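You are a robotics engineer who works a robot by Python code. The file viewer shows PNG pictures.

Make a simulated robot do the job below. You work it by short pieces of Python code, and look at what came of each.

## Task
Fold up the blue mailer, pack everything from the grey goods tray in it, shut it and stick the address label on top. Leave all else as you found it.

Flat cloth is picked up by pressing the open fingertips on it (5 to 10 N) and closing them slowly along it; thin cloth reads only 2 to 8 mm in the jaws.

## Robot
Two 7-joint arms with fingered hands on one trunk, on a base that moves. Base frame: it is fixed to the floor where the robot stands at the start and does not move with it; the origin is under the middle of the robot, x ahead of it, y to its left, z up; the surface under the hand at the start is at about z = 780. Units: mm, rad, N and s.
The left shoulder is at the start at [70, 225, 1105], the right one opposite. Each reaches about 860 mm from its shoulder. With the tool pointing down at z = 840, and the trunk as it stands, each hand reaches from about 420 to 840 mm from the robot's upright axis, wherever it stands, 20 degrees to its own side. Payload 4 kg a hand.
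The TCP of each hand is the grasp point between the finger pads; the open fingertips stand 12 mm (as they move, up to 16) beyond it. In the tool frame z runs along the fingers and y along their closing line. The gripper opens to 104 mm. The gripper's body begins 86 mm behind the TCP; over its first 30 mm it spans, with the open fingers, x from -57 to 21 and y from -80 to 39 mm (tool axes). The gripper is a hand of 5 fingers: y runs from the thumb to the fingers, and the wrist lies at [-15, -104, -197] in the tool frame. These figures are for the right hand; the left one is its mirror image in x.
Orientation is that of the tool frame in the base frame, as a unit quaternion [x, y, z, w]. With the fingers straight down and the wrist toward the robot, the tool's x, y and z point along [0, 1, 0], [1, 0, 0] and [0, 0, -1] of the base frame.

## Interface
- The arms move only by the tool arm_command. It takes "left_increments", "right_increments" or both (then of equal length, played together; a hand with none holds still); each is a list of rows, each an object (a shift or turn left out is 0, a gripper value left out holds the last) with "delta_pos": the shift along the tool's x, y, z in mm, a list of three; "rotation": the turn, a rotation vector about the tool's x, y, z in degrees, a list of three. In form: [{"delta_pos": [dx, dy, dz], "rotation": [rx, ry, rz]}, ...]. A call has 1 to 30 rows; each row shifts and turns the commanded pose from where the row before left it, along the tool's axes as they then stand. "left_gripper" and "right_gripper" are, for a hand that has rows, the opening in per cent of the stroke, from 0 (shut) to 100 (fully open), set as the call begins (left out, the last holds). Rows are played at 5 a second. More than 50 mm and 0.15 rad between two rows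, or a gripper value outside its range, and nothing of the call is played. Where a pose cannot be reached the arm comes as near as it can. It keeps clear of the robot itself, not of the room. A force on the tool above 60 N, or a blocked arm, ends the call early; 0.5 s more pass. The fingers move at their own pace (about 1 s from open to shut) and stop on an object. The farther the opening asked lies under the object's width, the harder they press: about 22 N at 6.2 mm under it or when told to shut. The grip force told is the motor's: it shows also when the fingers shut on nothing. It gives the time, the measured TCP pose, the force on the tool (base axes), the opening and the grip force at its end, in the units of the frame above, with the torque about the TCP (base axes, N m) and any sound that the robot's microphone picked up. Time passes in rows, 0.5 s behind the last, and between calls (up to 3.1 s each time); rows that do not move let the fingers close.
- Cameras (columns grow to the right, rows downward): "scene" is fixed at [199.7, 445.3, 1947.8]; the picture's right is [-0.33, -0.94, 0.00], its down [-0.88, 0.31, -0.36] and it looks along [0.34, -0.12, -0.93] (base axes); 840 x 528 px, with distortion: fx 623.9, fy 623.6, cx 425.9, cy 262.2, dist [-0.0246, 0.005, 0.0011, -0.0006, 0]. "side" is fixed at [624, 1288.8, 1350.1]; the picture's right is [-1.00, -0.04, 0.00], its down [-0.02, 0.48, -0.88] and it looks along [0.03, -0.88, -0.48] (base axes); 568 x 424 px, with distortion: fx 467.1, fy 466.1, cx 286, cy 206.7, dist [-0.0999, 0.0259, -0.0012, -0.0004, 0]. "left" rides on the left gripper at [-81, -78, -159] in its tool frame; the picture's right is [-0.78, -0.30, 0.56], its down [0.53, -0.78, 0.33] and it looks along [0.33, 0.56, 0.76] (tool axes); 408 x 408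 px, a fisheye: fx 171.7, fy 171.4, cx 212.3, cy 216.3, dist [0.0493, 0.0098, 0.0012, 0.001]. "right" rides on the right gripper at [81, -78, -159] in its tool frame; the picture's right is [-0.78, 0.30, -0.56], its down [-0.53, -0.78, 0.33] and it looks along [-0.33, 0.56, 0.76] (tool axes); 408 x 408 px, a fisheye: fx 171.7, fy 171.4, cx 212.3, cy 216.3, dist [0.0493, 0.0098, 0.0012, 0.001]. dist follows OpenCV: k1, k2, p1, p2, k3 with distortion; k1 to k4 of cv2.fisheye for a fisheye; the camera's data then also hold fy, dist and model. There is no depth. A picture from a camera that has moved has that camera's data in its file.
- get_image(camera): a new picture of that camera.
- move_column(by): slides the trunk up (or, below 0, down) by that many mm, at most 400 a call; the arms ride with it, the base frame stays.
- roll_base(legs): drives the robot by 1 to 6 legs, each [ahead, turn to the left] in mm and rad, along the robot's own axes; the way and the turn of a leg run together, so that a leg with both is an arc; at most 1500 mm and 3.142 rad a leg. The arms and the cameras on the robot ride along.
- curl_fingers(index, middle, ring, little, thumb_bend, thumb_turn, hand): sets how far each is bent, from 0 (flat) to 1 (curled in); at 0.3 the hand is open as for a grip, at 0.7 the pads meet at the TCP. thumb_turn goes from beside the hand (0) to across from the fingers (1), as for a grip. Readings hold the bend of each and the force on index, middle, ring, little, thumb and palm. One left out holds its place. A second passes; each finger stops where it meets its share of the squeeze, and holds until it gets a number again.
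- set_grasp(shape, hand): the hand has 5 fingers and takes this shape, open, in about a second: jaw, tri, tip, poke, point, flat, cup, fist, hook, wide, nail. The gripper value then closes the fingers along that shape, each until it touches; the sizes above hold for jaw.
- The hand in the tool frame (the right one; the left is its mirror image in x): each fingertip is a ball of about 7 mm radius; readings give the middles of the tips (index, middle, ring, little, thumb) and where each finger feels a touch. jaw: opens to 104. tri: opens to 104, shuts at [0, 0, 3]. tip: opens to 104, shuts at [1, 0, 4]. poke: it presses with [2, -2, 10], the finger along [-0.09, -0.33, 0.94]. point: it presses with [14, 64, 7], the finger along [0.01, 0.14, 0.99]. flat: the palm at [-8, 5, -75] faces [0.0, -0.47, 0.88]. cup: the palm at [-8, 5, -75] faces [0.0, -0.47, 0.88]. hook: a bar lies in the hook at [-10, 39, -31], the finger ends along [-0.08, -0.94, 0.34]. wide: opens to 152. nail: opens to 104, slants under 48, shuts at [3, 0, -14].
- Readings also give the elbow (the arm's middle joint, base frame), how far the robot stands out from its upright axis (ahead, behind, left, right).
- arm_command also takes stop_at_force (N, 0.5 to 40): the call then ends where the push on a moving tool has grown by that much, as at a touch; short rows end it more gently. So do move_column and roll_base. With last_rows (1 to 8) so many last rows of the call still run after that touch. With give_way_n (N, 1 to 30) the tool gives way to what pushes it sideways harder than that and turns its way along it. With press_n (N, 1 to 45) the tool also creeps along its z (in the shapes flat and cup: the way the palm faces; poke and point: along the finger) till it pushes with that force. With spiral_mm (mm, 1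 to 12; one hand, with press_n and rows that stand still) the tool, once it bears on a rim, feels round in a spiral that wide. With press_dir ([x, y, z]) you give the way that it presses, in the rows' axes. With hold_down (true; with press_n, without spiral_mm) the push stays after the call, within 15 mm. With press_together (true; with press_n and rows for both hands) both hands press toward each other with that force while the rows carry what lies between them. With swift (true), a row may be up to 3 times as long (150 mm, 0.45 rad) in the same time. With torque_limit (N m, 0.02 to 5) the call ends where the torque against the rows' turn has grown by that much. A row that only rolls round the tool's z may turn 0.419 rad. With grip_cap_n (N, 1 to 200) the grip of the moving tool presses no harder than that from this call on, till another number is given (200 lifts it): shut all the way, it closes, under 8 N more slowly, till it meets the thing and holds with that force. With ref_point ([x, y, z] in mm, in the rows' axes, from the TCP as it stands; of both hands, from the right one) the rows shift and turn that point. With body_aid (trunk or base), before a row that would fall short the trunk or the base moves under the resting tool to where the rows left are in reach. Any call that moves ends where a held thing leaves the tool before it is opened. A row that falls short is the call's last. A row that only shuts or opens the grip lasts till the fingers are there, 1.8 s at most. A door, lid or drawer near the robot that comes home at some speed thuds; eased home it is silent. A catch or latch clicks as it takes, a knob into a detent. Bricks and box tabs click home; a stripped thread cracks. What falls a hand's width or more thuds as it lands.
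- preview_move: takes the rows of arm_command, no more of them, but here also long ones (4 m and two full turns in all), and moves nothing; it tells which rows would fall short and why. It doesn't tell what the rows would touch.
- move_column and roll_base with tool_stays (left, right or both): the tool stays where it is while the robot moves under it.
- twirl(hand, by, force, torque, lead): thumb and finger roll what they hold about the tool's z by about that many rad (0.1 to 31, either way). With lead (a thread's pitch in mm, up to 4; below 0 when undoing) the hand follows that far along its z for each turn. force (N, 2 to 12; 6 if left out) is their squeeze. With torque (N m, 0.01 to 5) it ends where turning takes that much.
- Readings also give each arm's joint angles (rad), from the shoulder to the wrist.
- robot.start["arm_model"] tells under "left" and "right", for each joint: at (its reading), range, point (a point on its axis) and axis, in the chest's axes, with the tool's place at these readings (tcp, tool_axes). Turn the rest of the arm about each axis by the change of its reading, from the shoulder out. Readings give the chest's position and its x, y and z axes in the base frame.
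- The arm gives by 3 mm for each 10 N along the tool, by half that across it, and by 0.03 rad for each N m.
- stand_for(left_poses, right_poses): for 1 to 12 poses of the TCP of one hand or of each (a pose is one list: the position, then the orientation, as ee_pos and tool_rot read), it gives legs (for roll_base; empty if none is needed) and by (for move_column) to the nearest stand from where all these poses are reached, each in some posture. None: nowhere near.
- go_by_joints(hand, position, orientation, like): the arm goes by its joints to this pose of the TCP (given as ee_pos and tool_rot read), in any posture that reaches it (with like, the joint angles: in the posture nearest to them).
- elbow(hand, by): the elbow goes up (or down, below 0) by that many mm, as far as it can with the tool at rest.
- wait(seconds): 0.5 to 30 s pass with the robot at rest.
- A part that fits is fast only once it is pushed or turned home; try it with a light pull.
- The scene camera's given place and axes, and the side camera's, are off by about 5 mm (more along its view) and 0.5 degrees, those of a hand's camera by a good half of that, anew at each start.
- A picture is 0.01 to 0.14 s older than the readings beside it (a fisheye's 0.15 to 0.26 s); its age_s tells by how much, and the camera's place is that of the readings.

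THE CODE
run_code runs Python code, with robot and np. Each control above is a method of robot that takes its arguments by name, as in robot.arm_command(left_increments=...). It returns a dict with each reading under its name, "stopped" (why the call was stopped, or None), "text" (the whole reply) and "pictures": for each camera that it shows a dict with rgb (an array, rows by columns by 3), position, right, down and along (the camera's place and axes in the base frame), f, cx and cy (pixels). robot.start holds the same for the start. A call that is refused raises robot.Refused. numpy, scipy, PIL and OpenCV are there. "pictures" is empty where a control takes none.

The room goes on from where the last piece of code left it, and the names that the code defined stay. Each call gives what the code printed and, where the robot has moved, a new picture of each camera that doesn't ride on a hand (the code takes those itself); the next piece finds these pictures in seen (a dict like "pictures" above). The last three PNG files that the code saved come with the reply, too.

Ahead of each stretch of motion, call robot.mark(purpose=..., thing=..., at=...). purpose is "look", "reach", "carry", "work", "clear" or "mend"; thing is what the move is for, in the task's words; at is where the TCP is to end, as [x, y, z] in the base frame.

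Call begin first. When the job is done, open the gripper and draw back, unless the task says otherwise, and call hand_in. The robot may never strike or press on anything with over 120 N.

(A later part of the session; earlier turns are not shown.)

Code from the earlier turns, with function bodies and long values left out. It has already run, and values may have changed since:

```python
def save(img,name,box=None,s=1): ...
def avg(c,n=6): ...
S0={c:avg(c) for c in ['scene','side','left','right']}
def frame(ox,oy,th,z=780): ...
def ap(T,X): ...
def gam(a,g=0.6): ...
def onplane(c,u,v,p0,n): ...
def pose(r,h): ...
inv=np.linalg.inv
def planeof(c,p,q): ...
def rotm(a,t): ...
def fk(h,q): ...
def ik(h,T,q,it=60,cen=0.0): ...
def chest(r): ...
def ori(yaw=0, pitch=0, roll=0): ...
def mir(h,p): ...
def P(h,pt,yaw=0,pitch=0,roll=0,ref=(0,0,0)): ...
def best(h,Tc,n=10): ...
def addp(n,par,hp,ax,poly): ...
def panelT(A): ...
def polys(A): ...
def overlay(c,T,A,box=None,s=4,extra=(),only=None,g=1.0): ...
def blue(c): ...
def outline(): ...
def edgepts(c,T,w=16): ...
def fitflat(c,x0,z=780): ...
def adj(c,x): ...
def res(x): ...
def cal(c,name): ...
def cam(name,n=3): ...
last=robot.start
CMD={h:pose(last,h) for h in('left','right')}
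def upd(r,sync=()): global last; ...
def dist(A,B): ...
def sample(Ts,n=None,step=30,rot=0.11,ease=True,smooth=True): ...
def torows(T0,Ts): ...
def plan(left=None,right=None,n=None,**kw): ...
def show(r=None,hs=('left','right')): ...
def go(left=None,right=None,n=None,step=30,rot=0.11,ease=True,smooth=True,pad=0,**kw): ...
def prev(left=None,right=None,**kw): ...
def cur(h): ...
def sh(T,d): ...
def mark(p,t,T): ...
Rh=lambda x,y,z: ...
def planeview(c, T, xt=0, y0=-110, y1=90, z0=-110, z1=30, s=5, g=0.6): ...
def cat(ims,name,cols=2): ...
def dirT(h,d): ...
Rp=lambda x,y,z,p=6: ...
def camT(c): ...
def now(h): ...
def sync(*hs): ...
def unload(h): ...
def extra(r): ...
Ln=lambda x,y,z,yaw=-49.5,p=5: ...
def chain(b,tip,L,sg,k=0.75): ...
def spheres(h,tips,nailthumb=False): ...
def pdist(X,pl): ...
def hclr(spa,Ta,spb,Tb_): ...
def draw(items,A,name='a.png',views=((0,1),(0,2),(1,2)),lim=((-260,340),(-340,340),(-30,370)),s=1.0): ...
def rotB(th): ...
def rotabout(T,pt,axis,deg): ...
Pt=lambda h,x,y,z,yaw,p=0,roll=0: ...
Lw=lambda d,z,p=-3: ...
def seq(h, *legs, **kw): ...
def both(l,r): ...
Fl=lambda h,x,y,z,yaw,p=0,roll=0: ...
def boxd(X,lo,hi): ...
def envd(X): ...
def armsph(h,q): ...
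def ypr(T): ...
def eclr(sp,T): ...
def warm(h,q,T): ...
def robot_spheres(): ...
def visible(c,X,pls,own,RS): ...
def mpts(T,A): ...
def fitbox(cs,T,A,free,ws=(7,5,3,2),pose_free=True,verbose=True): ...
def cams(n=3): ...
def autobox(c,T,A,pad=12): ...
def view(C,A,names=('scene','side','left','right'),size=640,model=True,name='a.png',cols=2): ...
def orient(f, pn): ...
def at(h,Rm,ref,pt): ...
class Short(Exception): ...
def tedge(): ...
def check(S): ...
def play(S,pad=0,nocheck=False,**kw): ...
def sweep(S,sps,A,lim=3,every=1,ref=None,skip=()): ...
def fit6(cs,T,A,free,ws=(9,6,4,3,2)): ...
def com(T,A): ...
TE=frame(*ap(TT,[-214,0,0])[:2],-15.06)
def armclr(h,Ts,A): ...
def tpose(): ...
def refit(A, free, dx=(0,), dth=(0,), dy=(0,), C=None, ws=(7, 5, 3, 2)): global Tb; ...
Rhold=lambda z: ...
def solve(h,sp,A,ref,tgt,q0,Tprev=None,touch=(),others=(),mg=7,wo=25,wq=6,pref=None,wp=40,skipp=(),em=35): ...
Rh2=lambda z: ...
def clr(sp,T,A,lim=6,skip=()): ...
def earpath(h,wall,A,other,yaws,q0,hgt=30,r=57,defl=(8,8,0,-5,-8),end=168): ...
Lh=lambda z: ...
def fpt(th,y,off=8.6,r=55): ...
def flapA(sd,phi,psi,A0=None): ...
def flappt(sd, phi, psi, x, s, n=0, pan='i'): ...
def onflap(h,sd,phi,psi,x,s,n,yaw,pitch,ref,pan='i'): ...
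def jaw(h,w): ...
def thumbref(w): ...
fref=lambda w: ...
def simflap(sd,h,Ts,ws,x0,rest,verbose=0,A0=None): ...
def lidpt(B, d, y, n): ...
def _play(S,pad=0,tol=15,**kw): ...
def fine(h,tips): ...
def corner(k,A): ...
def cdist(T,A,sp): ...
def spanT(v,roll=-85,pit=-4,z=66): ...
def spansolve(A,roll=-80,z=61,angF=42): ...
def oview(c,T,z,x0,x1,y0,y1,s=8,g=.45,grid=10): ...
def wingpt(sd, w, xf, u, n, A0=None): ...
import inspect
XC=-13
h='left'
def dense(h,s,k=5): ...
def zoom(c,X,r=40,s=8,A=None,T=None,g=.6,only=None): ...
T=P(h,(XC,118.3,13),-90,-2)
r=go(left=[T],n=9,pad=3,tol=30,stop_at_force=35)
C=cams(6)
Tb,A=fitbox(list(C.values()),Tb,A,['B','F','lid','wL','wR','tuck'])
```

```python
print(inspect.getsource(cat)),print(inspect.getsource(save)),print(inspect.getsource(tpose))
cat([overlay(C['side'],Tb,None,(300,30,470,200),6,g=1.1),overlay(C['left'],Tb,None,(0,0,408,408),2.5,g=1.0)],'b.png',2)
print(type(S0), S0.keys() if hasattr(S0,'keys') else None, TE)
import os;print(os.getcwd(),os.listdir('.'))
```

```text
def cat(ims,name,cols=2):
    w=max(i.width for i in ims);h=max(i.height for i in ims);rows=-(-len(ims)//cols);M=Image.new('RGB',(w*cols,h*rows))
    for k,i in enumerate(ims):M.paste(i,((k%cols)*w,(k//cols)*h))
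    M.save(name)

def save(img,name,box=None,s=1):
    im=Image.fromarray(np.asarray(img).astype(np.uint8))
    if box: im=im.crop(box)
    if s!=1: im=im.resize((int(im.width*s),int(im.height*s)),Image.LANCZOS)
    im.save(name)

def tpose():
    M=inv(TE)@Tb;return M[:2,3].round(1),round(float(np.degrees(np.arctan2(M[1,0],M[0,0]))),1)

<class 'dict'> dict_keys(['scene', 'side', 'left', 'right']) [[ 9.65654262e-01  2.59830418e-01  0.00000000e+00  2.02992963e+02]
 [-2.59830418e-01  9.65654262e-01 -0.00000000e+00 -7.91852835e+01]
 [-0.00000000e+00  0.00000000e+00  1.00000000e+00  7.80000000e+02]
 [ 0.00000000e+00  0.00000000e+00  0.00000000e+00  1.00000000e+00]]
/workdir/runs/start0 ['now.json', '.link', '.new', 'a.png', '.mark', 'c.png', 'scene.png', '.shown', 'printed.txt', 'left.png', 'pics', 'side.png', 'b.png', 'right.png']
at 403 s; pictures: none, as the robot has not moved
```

View /workdir/runs/start0/b.png

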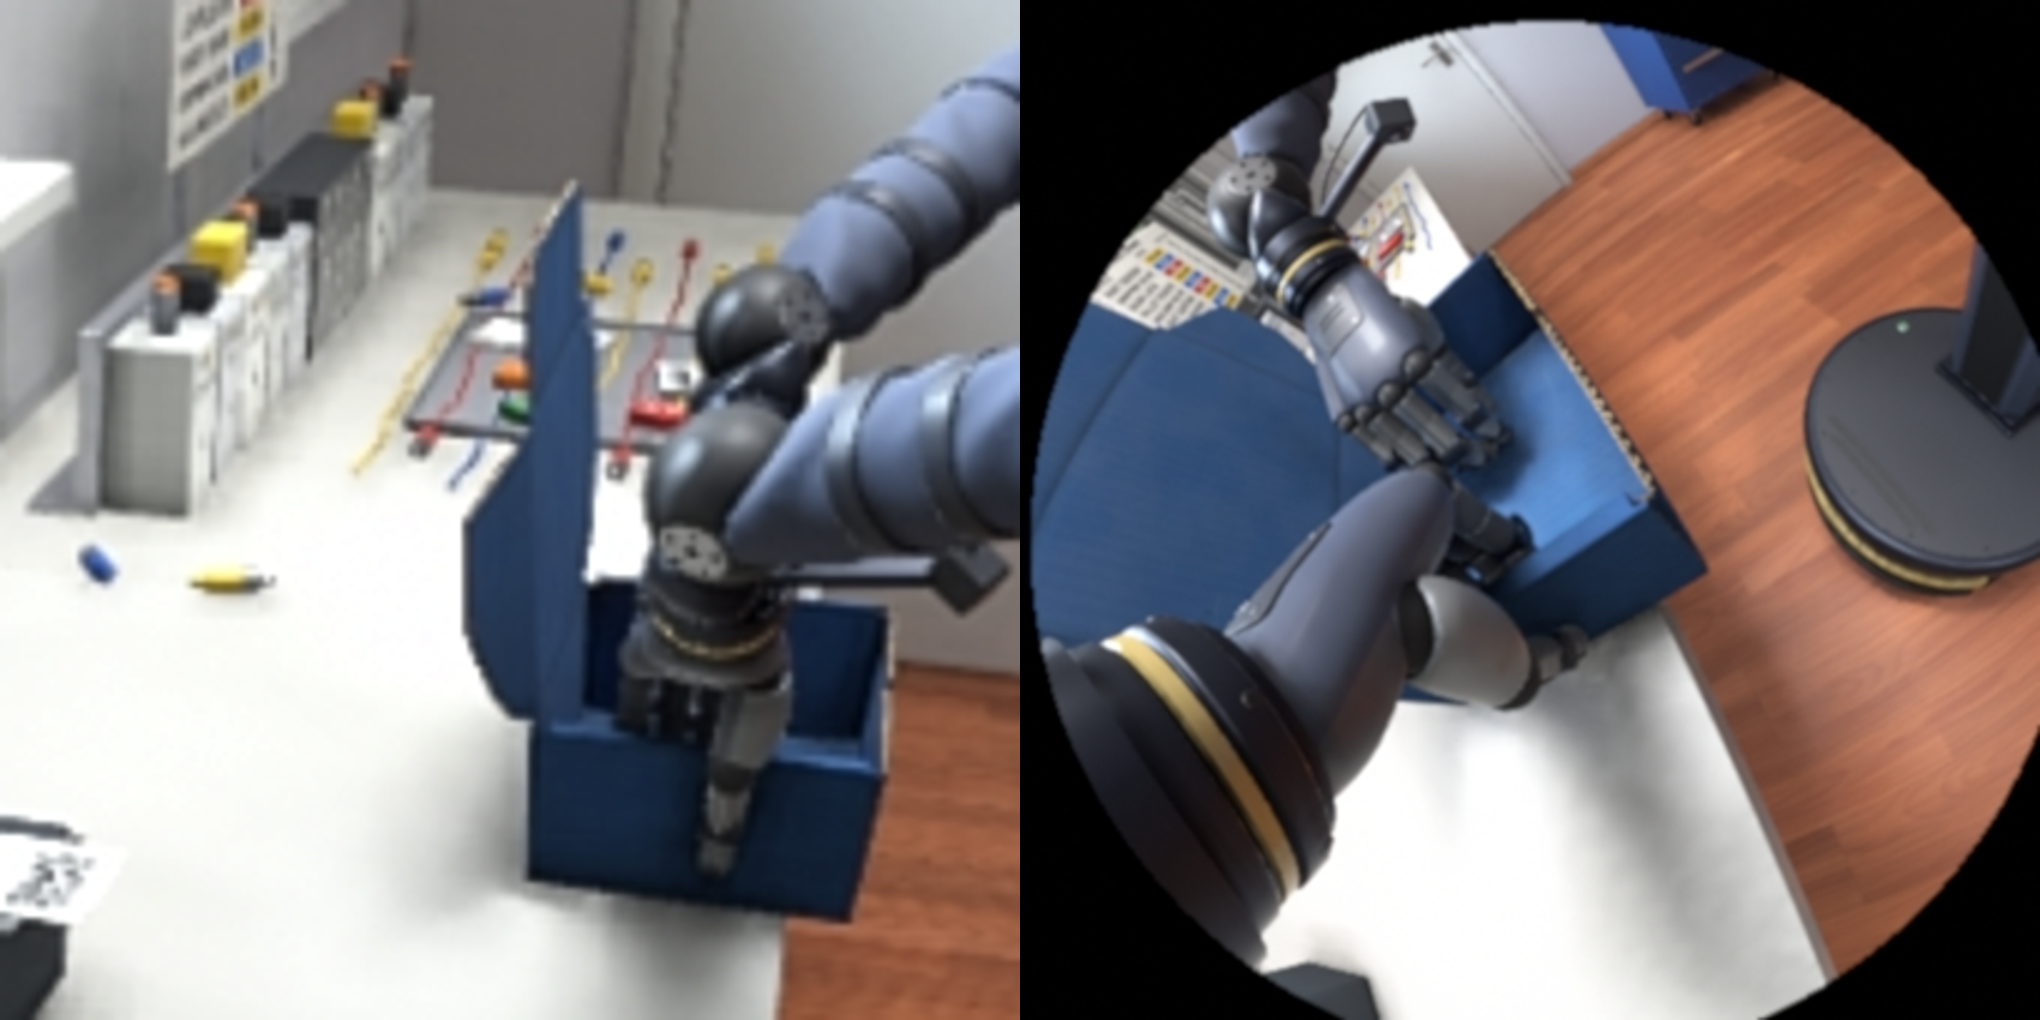

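```python
cat([oview(S0['side'],TE,5,-60,560,-1250,-150,s=1.2,g=1.2,grid=100),overlay(S0['side'],Tb,None,(330,50,470,130),9,g=1.1)],'b.png',1)
cat([overlay(S0['right'],Tb,None,(0,0,408,408),2,g=1.0),overlay(S0['left'],Tb,None,(0,0,408,408),2,g=1.0)],'c.png',2)
print(tpose(), ap(inv(TE),np.array([-265.7,55.7,780])))
```

```text
(array([54.6, 44.7]), -1.1) [-487.64265685    8.47186038    0.        ]
at 403 s; pictures: b.png, c.png
```

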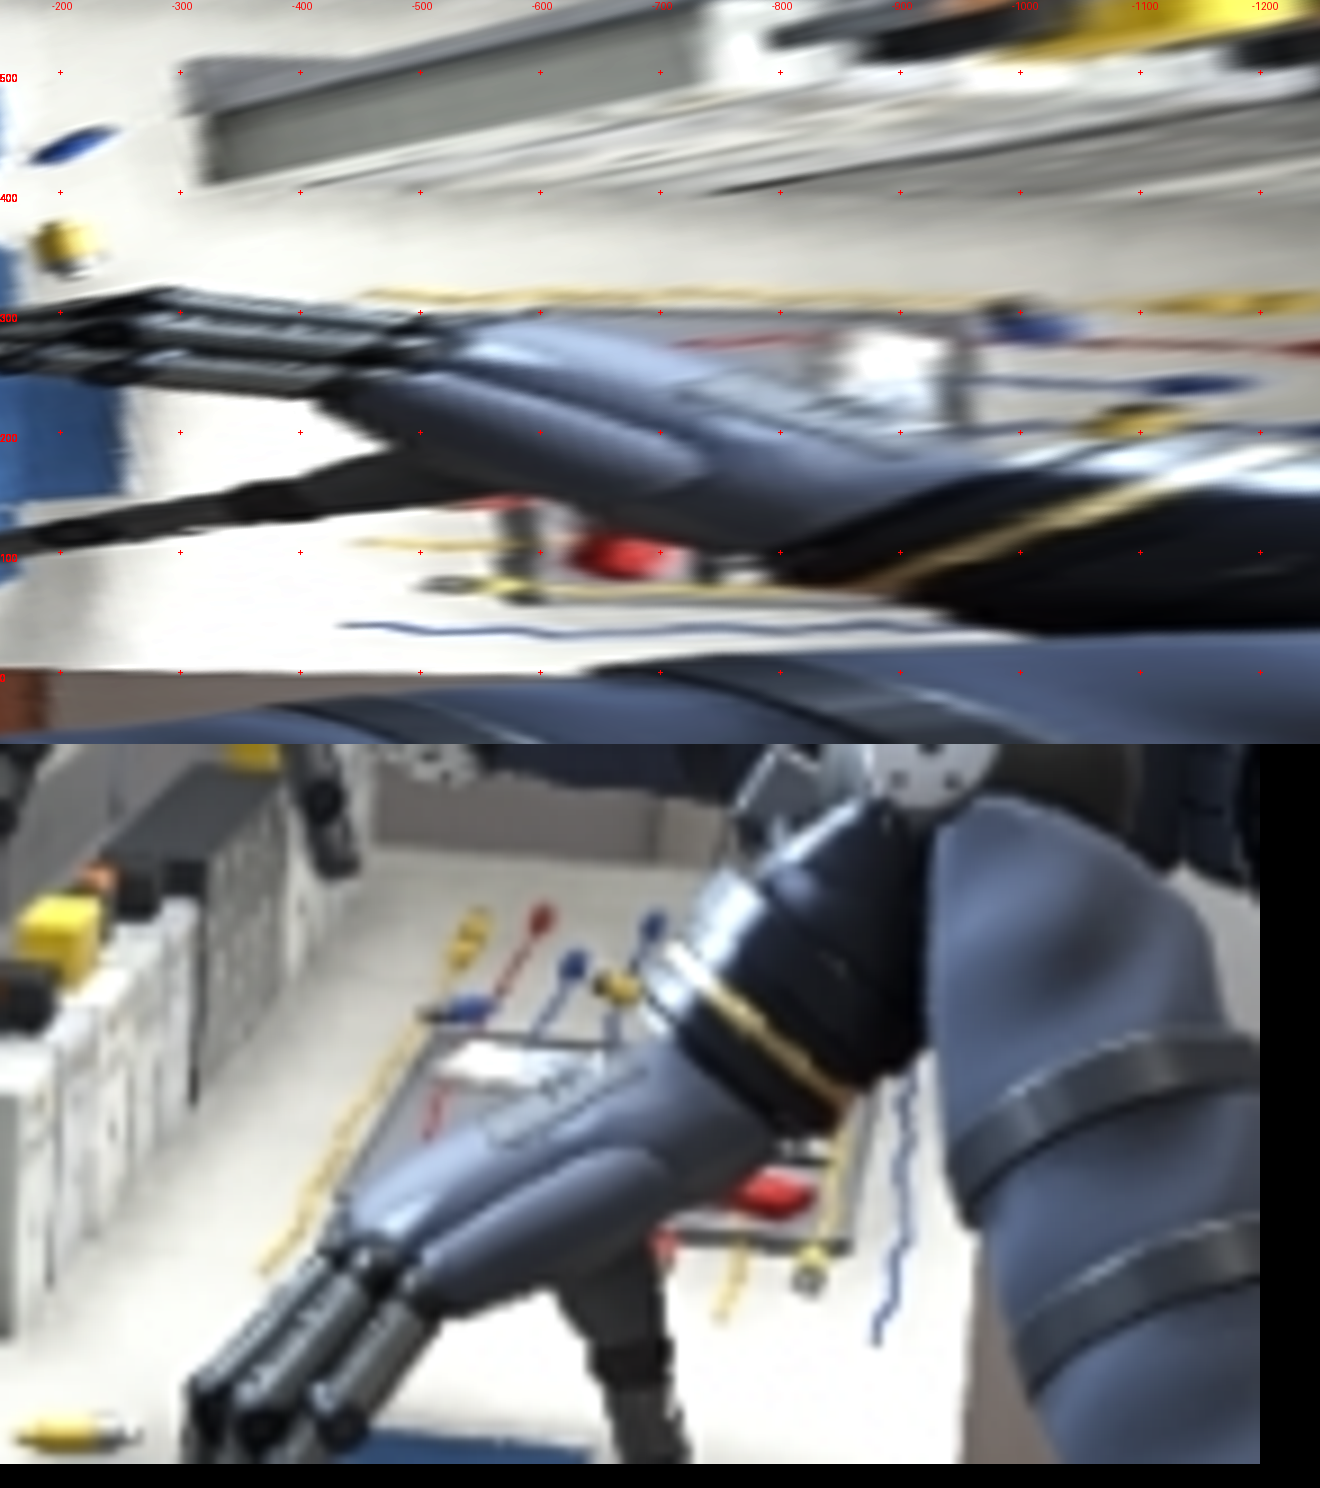

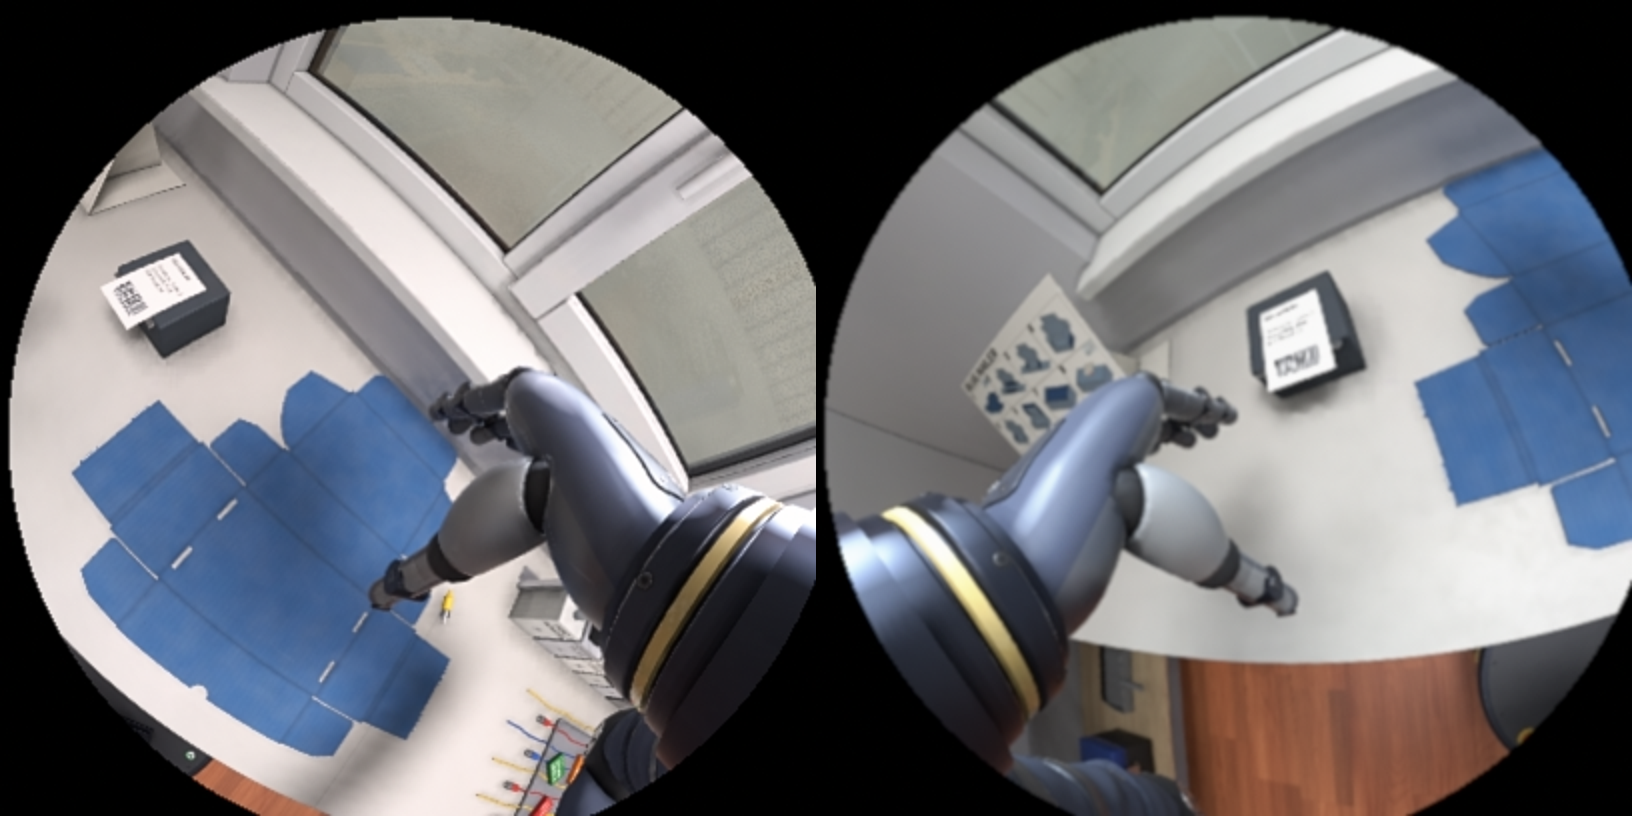

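```python
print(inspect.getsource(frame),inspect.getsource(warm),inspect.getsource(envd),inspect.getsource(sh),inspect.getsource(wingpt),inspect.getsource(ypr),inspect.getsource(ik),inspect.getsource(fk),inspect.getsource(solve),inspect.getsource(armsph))
Tnew=TE@frame(130,-135,0);Tnew[2,3]=780
D=Tnew@inv(Tb)
Ln=D@now('left');Rn=D@now('right')
print(now('left')[:3,3],CMD['left'][:3,3],now('right')[:3,3],CMD['right'][:3,3])
S=plan(left=[inv(Tb)@Ln],right=[inv(Tb)@Rn],n=14)
print(check(S))
for hh,T in(('left',Ln),('right',Rn)):
    print(hh,warm(hh,np.array(last[hh+'_joint angles']),inv(Tb)@T).round(2))
print([ (j['range']) for j in robot.start['arm_model']['left']['joints']] if 'joints' in robot.start['arm_model']['left'] else robot.start['arm_model']['left'])
```

```text
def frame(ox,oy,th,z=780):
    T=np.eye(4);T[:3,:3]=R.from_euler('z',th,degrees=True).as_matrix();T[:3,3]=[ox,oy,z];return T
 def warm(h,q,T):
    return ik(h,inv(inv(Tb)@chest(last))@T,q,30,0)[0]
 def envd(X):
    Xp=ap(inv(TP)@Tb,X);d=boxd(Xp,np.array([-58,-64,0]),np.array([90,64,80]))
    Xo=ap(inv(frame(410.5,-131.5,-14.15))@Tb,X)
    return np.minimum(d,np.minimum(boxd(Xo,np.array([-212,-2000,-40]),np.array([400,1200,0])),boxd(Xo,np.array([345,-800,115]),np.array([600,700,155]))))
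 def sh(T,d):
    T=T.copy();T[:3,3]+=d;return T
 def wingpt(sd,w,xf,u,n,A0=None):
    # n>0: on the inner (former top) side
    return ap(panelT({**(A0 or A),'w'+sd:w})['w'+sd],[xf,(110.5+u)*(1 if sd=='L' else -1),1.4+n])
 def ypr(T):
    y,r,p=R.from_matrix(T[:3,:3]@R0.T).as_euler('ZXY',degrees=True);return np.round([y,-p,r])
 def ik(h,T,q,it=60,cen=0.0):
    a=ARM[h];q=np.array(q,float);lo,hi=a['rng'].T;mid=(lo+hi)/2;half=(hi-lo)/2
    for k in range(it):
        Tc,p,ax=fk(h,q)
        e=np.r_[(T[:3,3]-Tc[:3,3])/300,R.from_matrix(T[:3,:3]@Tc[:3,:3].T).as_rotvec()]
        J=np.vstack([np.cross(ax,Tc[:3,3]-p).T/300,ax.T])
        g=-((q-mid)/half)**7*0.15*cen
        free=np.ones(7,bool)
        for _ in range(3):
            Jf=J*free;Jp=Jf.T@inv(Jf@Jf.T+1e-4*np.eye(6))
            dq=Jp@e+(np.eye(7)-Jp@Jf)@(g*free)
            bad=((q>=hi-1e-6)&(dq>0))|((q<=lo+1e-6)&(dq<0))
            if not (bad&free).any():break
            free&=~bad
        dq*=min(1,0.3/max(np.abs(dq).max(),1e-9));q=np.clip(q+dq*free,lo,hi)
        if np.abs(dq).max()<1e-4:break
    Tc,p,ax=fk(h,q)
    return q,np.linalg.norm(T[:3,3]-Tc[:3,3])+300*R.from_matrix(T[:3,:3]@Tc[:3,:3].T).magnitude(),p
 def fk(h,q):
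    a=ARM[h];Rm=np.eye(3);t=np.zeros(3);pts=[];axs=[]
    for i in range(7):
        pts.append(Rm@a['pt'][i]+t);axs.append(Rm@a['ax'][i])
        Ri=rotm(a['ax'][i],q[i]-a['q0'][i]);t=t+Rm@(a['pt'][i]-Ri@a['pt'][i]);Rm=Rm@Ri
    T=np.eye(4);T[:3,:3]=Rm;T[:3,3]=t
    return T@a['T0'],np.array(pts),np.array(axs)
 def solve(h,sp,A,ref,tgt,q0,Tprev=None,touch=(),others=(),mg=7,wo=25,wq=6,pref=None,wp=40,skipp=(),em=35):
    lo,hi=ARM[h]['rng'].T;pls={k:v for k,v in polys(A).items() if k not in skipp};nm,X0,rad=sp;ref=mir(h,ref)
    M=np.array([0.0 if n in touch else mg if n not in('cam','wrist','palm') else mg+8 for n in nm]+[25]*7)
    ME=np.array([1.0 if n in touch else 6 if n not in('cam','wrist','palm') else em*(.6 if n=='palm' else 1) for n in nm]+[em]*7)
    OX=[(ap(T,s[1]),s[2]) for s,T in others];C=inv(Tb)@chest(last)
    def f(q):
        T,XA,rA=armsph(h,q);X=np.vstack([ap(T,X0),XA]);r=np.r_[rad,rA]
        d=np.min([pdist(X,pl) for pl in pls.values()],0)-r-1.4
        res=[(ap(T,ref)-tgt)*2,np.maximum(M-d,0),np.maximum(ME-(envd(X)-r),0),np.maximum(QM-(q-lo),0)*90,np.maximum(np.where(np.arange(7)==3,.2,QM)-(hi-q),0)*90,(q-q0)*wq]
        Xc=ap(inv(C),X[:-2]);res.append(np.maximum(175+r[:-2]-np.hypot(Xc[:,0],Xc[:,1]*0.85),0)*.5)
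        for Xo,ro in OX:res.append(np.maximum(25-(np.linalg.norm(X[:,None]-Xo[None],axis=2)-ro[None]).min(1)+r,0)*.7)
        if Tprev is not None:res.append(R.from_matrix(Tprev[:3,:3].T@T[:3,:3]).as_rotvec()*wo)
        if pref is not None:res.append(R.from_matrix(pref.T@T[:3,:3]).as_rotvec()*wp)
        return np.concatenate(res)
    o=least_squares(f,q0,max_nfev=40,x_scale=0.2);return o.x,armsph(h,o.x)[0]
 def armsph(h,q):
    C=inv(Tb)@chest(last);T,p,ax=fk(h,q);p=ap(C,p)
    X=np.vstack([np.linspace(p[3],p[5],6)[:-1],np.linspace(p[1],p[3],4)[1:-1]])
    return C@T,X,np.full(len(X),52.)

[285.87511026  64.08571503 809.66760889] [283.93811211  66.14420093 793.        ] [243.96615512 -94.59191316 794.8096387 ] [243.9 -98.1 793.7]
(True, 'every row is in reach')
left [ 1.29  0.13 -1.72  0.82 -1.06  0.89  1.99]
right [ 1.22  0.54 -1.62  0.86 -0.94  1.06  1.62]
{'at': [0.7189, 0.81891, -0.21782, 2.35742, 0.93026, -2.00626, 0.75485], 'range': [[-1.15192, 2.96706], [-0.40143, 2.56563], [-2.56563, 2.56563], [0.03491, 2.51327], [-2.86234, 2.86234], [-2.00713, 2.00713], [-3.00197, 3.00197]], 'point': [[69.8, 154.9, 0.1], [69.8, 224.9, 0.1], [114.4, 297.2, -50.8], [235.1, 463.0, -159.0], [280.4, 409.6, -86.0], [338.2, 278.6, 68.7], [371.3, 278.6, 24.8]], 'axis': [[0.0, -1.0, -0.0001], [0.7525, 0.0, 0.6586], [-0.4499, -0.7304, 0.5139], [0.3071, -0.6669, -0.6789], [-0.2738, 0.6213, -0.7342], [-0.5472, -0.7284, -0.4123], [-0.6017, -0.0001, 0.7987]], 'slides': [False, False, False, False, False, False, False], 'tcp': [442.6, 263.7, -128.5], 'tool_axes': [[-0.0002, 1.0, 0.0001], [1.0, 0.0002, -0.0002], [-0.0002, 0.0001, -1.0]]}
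at 403 s; pictures: scene, side
```

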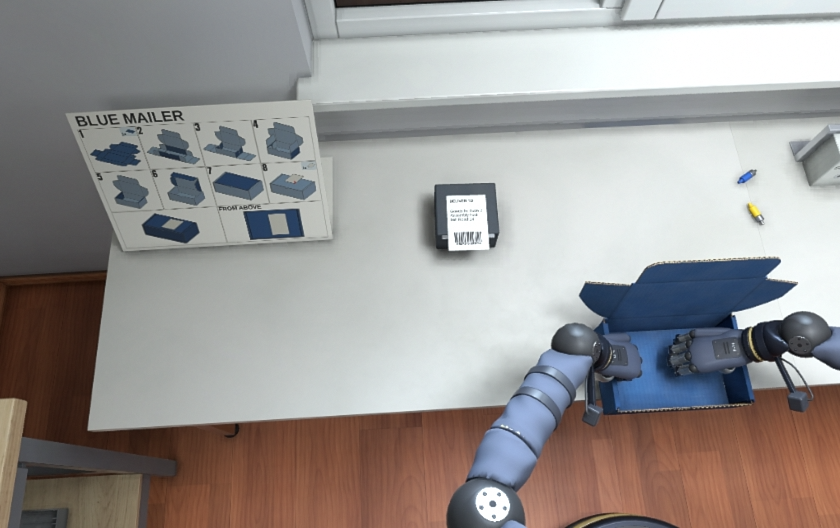

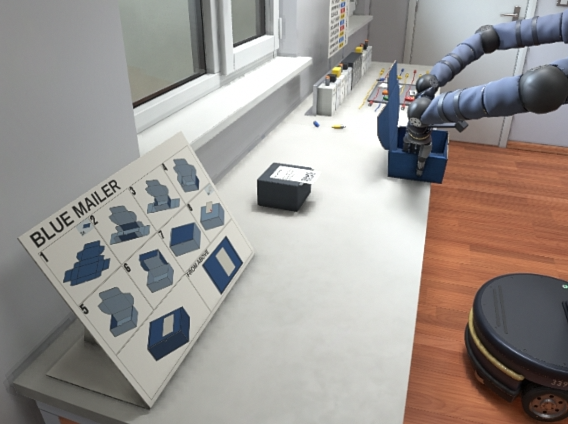

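```python
A={**A,'B':89,'F':88,'lid':-5.5,'wR':0,'tuck':0}
def idxref(w): return (6,6.7+w/2,4)
def wingposes(h,sd,ws,w=100,u=52,xf=258,yaw=0,pitch=10,n=-8.4,A0=None):
    f=lambda v,a:v(a) if callable(v) else v
    return [P(h,wingpt(sd,a,xf,f(u,a),n,A0),f(yaw,a),f(pitch,a),0,idxref(w)) for a in ws]
Tb_old=Tb.copy();Tb=Tnew
ws=[-18,0,30,60,90,120,145,165,172]
for yaw,pitch in((0,10),(0,20),(-15,20),(-15,10)):
    print(yaw,pitch);q=np.array([.3,.3,-.5,1.2,.3,-1.2,.3])
    for a,T in zip(ws,wingposes('left','L',ws,yaw=yaw,pitch=pitch)):
        q,e,_=ik('left',inv(inv(Tb)@chest(last))@T,q,60,1)
        print(a,T[:3,3].round(),clr(jaw('left',100),T,{**A,'wL':a},6),q.round(2),round(e,1))
Tb=Tb_old
```

```text
0 10
-18 [ 58. 163. 173.] {'idx2/wL': -7.3, 'idx3/wL': -7.3, 'mid2/wL': -3.6, 'mid3/wL': -5.1} [ 0.9   0.08 -0.76  1.4   0.12 -1.41  0.74] 0.0
0 [ 42. 168. 174.] {'idx2/wL': -6.6, 'idx3/wL': -7.8, 'mid2/wL': 1.1, 'mid3/wL': 0.2} [ 0.93  0.17 -0.87  1.49  0.2  -1.44  0.84] 0.0
30 [ 15. 166. 177.] {'idx2/wL': -7.8, 'idx3/wL': -7.3} [ 0.97  0.24 -0.98  1.6   0.26 -1.49  0.96] 0.0
60 [ -7. 150. 180.] {'idx2/wL': -7.2, 'idx3/wL': -6.7} [ 1.06  0.27 -1.13  1.66  0.33 -1.52  1.11] 0.0
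90 [-18. 125. 181.] {'idx2/wL': -1.6, 'idx3/wL': -1.1} [ 1.17  0.25 -1.29  1.65  0.41 -1.52  1.25] 0.0
120 [-15.  98. 181.] {'idx2/wL': 4.1, 'idx3/wL': 0.0} [ 1.28  0.19 -1.42  1.58  0.49 -1.48  1.35] 0.0
145 [ -2.  79. 179.] {'idx3/wL': 0.0} [ 1.34  0.13 -1.49  1.48  0.54 -1.42  1.38] 0.0
165 [ 13.  68. 178.] {'idx3/wL': -0.0, 'mid2/wL': 2.1, 'mid3/wL': 2.6} [ 1.36  0.09 -1.51  1.39  0.56 -1.37  1.37] 0.0
172 [ 19.  66. 177.] {'mid2/lid': 4.9, 'mid3/lid': 5.4, 'idx3/wL': -0.0, 'mid2/wL': 0.1, 'mid3/wL': 0.6, 'ring2/wL': 5.3, 'ring3/wL': 3.5} [ 1.36  0.08 -1.51  1.35  0.56 -1.35  1.36] 0.0
0 20
-18 [ 60. 163. 163.] {'idx2/wL': -4.9, 'idx3/wL': -8.6, 'mid2/wL': -5.8, 'mid3/wL': -6.9} [ 0.77  0.09 -0.75  1.49 -0.09 -1.27  0.78] 0.0
0 [ 44. 168. 165.] {'idx2/wL': -4.1, 'idx3/wL': -8.0, 'mid2/wL': -2.1, 'mid3/wL': -1.6} [ 0.79  0.16 -0.82  1.57 -0.05 -1.32  0.84] 0.0
30 [ 17. 166. 168.] {'idx2/wL': -5.6, 'idx3/wL': -8.5, 'mid2/wL': 5.9} [ 0.77  0.19 -0.87  1.68 -0.04 -1.39  0.89] 0.0
60 [ -5. 150. 170.] {'idx2/wL': -8.4, 'idx3/wL': -7.9} [ 0.77  0.19 -0.92  1.73 -0.06 -1.46  0.94] 0.0
90 [-16. 125. 171.] {'idx2/wL': -1.6, 'idx3/wL': -1.1} [ 0.8   0.14 -0.98  1.72 -0.08 -1.5   0.99] 0.0
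120 [-13.  98. 171.] {'idx2/wL': 5.3, 'idx3/wL': 0.0} [ 0.85  0.09 -1.04  1.65 -0.07 -1.5   1.05] 0.0
145 [ -1.  79. 170.] {'idx3/wL': 0.0} [ 0.93  0.06 -1.11  1.55 -0.03 -1.47  1.12] 0.0
165 [ 14.  68. 168.] {'idx3/wL': -0.0, 'mid2/wL': 5.5, 'mid3/wL': 4.3} [ 1.01  0.05 -1.18  1.46  0.03 -1.43  1.18] 0.0
172 [ 20.  66. 167.] {'idx3/wL': -0.0, 'mid2/wL': 3.5, 'mid3/wL': 2.2, 'ring3/wL': 4.1} [ 1.06  0.05 -1.24  1.43  0.08 -1.41  1.23] 0.0
-15 20
-18 [ 63. 177. 163.] {'idx2/wL': -4.2, 'idx3/wL': -8.1, 'mid2/wL': -2.6, 'mid3/wL': -2.5} [ 0.74  0.17 -0.64  1.52  0.18 -1.1   0.44] 0.0
0 [ 48. 182. 165.] {'idx2/wL': -4.3, 'idx3/wL': -8.1, 'mid2/wL': 1.9, 'mid3/wL': 2.4} [ 0.74  0.23 -0.7   1.6   0.2  -1.13  0.51] 0.0
30 [ 21. 180. 168.] {'idx2/wL': -7.4, 'idx3/wL': -7.3} [ 0.72  0.28 -0.75  1.71  0.19 -1.19  0.58] 0.0
60 [ -1. 164. 170.] {'idx2/wL': -5.6, 'idx3/wL': -5.1} [ 0.72  0.29 -0.81  1.78  0.16 -1.24  0.66] 0.0
90 [-12. 139. 171.] {'idx2/wL': 1.5, 'idx3/wL': 0.0} [ 0.75  0.26 -0.88  1.79  0.13 -1.28  0.74] 0.0
120 [-10. 112. 171.] {'idx3/wL': 0.0} [ 0.81  0.22 -0.96  1.73  0.12 -1.28  0.8 ] 0.0
145 [  3.  93. 170.] {'idx3/wL': 0.0, 'mid3/wL': 5.7} [ 0.88  0.19 -1.02  1.64  0.13 -1.25  0.86] 0.0
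165 [ 18.  82. 168.] {'ring3/lid': 4.3, 'lit3/lid': 5.2, 'idx3/wL': -0.0, 'mid2/wL': 1.1, 'mid3/wL': -0.1, 'ring2/wL': 4.4, 'ring3/wL': -0.4, 'lit3/wL': 4.7} [ 0.94  0.17 -1.08  1.56  0.16 -1.2   0.9 ] 0.0
172 [ 24.  80. 167.] {'mid2/lid': 4.0, 'mid3/lid': 2.7, 'ring2/lid': 3.0, 'ring3/lid': -1.8, 'lit3/lid': -0.8, 'idx3/wL': -0.0, 'mid2/wL': -0.8, 'mid3/wL': -2.2, 'ring2/wL': 0.4, 'ring3/wL': -4.4, 'lit3/wL': -1.2} [ 0.98  0.17 -1.12  1.52  0.19 -1.18  0.93] 0.0
-15 10
-18 [ 61. 178. 173.] {'idx2/wL': -6.7, 'idx3/wL': -7.7, 'mid2/wL': 0.4, 'mid3/wL': -0.7} [ 0.87  0.15 -0.67  1.43  0.33 -1.28  0.42] 0.0
0 [ 46. 183. 174.] {'idx2/wL': -6.7, 'idx3/wL': -7.7, 'mid2/wL': 5.0, 'mid3/wL': 4.5} [ 0.89  0.24 -0.76  1.51  0.38 -1.29  0.51] 0.0
30 [ 19. 180. 177.] {'idx2/wL': -9.1, 'idx3/wL': -8.6} [ 0.9   0.31 -0.85  1.63  0.41 -1.33  0.63] 0.0
60 [ -3. 164. 180.] {'idx2/wL': -5.0, 'idx3/wL': -4.5} [ 0.95  0.34 -0.96  1.7   0.43 -1.36  0.75] 0.0
90 [-14. 139. 181.] {'idx2/wL': 0.8, 'idx3/wL': -0.0} [ 1.02  0.32 -1.07  1.7   0.44 -1.36  0.86] 0.0
120 [-11. 112. 181.] {'idx3/wL': 0.0} [ 1.09  0.28 -1.17  1.64  0.46 -1.34  0.94] 0.0
145 [  1.  93. 179.] {'idx3/wL': 0.0, 'mid2/wL': 3.3, 'mid3/wL': 3.8} [ 1.16  0.23 -1.24  1.55  0.49 -1.29  0.98] 0.0
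165 [ 16.  83. 178.] {'ring2/lid': 5.4, 'ring3/lid': 3.7, 'lit3/lid': 2.5, 'idx3/wL': -0.0, 'mid2/wL': -2.3, 'mid3/wL': -1.8, 'ring2/wL': 0.7, 'ring3/wL': -1.0, 'lit3/wL': 1.8} [ 1.2   0.19 -1.29  1.46  0.52 -1.24  0.99] 0.0
172 [ 22.  81. 177.] {'mid2/lid': 0.7, 'mid3/lid': 1.2, 'ring2/lid': -0.6, 'ring3/lid': -2.3, 'lit3/lid': -3.6, 'idx3/wL': -0.0, 'mid2/wL': -4.3, 'mid3/wL': -3.8, 'ring2/wL': -3.3, 'ring3/wL': -5.0, 'lit3/wL': -4.1} [ 1.23  0.19 -1.32  1.43  0.54 -1.21  1.  ] 0.0
at 403 s; pictures: none, as the robot has not moved
```

```python
from scipy.optimize import brentq
def wingT(h,sd,a,w,u,xf,yaw,pitch,gap=0,roll=0,A0=None):
    Aa={**(A0 or A),'w'+sd:a};sp=jaw(h,w);pl=polys(Aa)['w'+sd]
    mk=lambda n:P(h,wingpt(sd,a,xf,u,n,A0),yaw,pitch,roll,idxref(w))
    n=-30.
    while n<-5:
        T=mk(n)
        if (pdist(ap(T,sp[1]),pl)-sp[2]-1.4).min()<=gap:break
        n+=.25
    return T,n
Tb=Tnew
WW=60
spec=[(-18,-15,0,8),(-18,-15,0,0),(10,-15,0,0),(40,-15,2,0),(70,-12,6,0),(100,-8,12,0),(130,-4,18,0),(155,0,23,0),(174,3,26,0)]
SW=[];q=np.array([.9,.15,-.7,1.43,.3,-1.28,.42])
for a,yaw,p,g in spec:
    T,n=wingT('left','L',a,WW,50,258,yaw,p,g);SW.append(T)
    q,e,_=ik('left',inv(inv(Tb)@chest(last))@T,q,60,1)
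    print(a,n,T[:3,3].round(),clr(jaw('left',WW),T,{**A,'wL':a},8),q.round(2),round(e,1))
# approach from the pinch
L0=inv(Tnew)@Ln
AP=[P('left',(-13,120,100),-88,8),P('left',(-5,190,160),-70,32),P('left',(45,235,178),-40,25),sh(SW[0],(2,45,0)),SW[0]]
q=warm('left',np.array(last['left_joint angles']),L0)
s=sample([L0]+AP,24)
for T in s:
    q=warm('left',q,T);print(T[:3,3].round(),ypr(T),q.round(2),clr(jaw('left',WW),T,A,8))
Tb=Tb_old
```

```text
-18 -17.25 [ 88. 168. 182.] {'mid3/wL': 8.0} [ 1.12  0.11 -0.83  1.09  0.57 -1.3   0.42] 0.0
-18 -9.25 [ 81. 170. 182.] {'idx2/wL': 4.9, 'idx3/wL': 0.8, 'mid3/wL': -0.0} [ 1.16  0.17 -0.95  1.14  0.66 -1.28  0.5 ] 0.0
10 -8.25 [ 56. 176. 185.] {'idx2/wL': 2.5, 'idx3/wL': -0.2, 'mid3/wL': 7.0} [ 1.18  0.26 -1.05  1.3   0.72 -1.3   0.61] 0.0
40 -8.25 [ 31. 169. 187.] {'idx2/wL': 0.0, 'idx3/wL': -0.1} [ 1.2   0.33 -1.15  1.45  0.72 -1.29  0.74] 0.0
70 -10.0 [ 12. 151. 186.] {'idx2/wL': -0.0, 'idx3/wL': 0.5} [ 1.21  0.34 -1.25  1.56  0.63 -1.3   0.95] 0.0
100 -10.5 [  4. 123. 183.] {'idx2/wL': -0.1, 'idx3/wL': 0.4} [ 1.22  0.3  -1.34  1.61  0.47 -1.33  1.16] 0.0
130 -9.25 [ 11.  94. 179.] {'idx2/wL': -0.0, 'idx3/wL': 0.5, 'mid2/wL': 8.0} [ 1.21  0.2  -1.39  1.56  0.3  -1.36  1.3 ] 0.0
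155 -8.25 [ 27.  75. 174.] {'idx2/wL': 1.0, 'idx3/wL': -0.1, 'mid2/wL': 2.4, 'mid3/wL': 2.9} [ 1.18  0.11 -1.41  1.46  0.16 -1.37  1.38] 0.0
174 -9.5 [ 41.  66. 170.] {'idx3/lid': 6.3, 'mid2/lid': 3.3, 'mid3/lid': 3.8, 'ring2/lid': 6.4, 'ring3/lid': 6.9, 'idx2/wL': 3.6, 'idx3/wL': 1.1, 'mid2/wL': -0.1, 'mid3/wL': 0.4, 'ring2/wL': 4.7, 'ring3/wL': 5.2} [ 1.16  0.05 -1.41  1.37  0.07 -1.38  1.42] 0.0
[-14. 115.  43.] [-90.  -0.   1.] [ 1.3   0.16 -1.71  0.86 -1.05  0.89  2.  ] {}
[-14. 116.  56.] [-89.   2.   1.] [ 1.31  0.19 -1.69  0.9  -1.04  0.89  2.01] {}
[-14. 117.  71.] [-89.   3.   0.] [ 1.33  0.22 -1.68  0.94 -1.03  0.88  2.02] {}
[-13. 118.  86.] [-89.   5.   0.] [ 1.34  0.25 -1.65  0.97 -1.01  0.88  2.02] {}
[-13. 120. 100.] [-88.   8.   0.] [ 1.34  0.29 -1.62  1.01 -0.98  0.88  2.02] {}
[-12. 125. 113.] [-85.  12.   1.] [ 1.33  0.35 -1.6   1.09 -0.97  0.82  2.04] {}
[-11. 137. 127.] [-82.  16.   1.] [ 1.31  0.44 -1.56  1.18 -0.95  0.75  2.05] {}
[-10. 154. 140.] [-78.  21.   1.] [ 1.28  0.52 -1.52  1.26 -0.92  0.69  2.03] {}
[ -8. 173. 152.] [-74.  26.   1.] [ 1.22  0.61 -1.45  1.33 -0.87  0.63  2.  ] {}
[ -5. 190. 160.] [-70.  32.  -0.] [ 1.14  0.68 -1.36  1.39 -0.81  0.56  1.94] {}
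[  3. 205. 166.] [-63.  30.  -0.] [ 1.22  0.73 -1.48  1.47 -0.89  0.41  2.13] {}
[ 16. 219. 172.] [-55.  29.  -0.] [ 1.37  0.76 -1.67  1.52 -0.99  0.25  2.38] {}
[ 32. 231. 176.] [-47.  27.  -0.] [ 1.62  0.71 -2.02  1.54 -1.08  0.05  2.71] {}
[ 45. 235. 178.] [-40.  25.  -0.] [ 1.89  0.51 -2.47  1.56 -0.89 -0.21  2.88] {}
[ 56. 234. 179.] [-35.  20.  -1.] [ 1.96  0.4  -2.57  1.51 -0.6  -0.17  2.8 ] {}
[ 68. 232. 180.] [-30.  15.  -1.] [ 1.97  0.33 -2.57  1.45  0.23 -0.11  2.09] {}
[ 77. 228. 181.] [-26.  11.  -1.] [ 1.98  0.27 -2.56  1.37  1.25 -0.14  1.17] {}
[ 84. 224. 181.] [-22.   7.  -1.] [ 1.97  0.21 -2.56  1.3   1.67 -0.23  0.84] {}
[ 88. 219. 182.] [-19.   4.  -1.] [ 1.94  0.19 -2.5   1.23  1.77 -0.35  0.75] {}
[ 90. 215. 182.] [-16.   1.  -0.] [ 1.92  0.16 -2.47  1.17  1.83 -0.45  0.73] {}
[ 90. 209. 182.] [-15.  -0.   0.] [ 1.91  0.14 -2.46  1.14  1.85 -0.48  0.73] {}
[ 90. 196. 182.] [-15.  -0.   0.] [ 1.91  0.11 -2.46  1.13  1.85 -0.49  0.74] {'idx2/wL': 7.9, 'idx3/wL': 5.2}
[ 89. 181. 182.] [-15.  -0.   0.] [ 1.9   0.08 -2.46  1.11  1.86 -0.5   0.76] {'idx3/wL': 5.3}
[ 88. 168. 182.] [-15.  -0.   0.] [ 1.9   0.05 -2.45  1.09  1.86 -0.51  0.78] {'mid3/wL': 7.6}
at 403 s; pictures: none, as the robot has not moved
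```

```python
Lu=now('left');Lu[2,3]-=1.0
Ru=CMD['right'].copy();Ru[2,3]+=6
path=sample([Tb,Tnew],14)
SL=sample([CMD['left'],Lu],3)+[p@inv(Tb)@Lu for p in path]
SR=sample([CMD['right'],Ru],3)+[p@inv(Tb)@Ru for p in path]
robot.mark(purpose='carry',thing='blue mailer, fully onto the table and nearer the goods tray',at=[float(v) for v in SL[-1][:3,3]])
r=play({'left':SL,'right':SR},pad=1,tol=25)
Tb=Tnew.copy();show()
C=cams(3)
Tb,A=fitbox(list(C.values()),Tb,A,['B','F','lid','wL','wR']);print(tpose())
view(C,A,size=700)
```

```text
| left_touch: [[-5.5, 3.2, 2.3], [10.4, 3.2, 2.3], -, [42.6, 2.5, -12.0], [-1.4, -5.6, 2.3]]
  | right_touch: [[10.0, 19.6, 11.7], [-8.0, 17.5, 11.1], -, -, [4.6, -22.6, 11.8]]
left t 406.5 tcp [-14.1 116.   31.5] F [-0.6  5.4  1.4] w 6.6 ff [8.8, 3.6, 0.0, 0.7, 19.4, 0.1] err [3.002 0.008]
   idx [-19.4 108.7  28. ] mid [ -3.8 108.   29.1] thumb [-15.2 127.   28.7] q [ 1.29  0.14 -1.72  0.83 -1.07  0.89  1.99]
right t 406.5 tcp [-10.  -50.2  15.4] F [-1.8 -1.  15.4] w 25.5 ff [6.2, 1.2, 0.0, 0.0, 7.1, 0.0] err [4.957 0.015]
   idx [-15.7 -31.4  11.5] mid [  1.1 -31.4  11.5] thumb [-11.1 -69.5  12.7] q [ 1.22  0.54 -1.62  0.86 -0.95  1.07  1.62]
fit [ 288.4 -242.2  -16. ] {'B': 87.5, 'lid': -3.5, 'wL': -17.9, 'F': 88.8, 'eFL': 90.0, 'eFR': 85.9, 'eBL': 90.0, 'eBR': 93.1, 'oR': 90.0, 'sR': 90.0, 'iR': 91.0, 'oL': 90.0, 'sL': 90.0, 'iL': 91.0, 'wR': -1.1, 'tuck': 0.0} [164, 315, 125, 212] 0.31
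(array([ 124.8, -135.2]), -0.9)
at 407 s; pictures: scene, side, a.png
```

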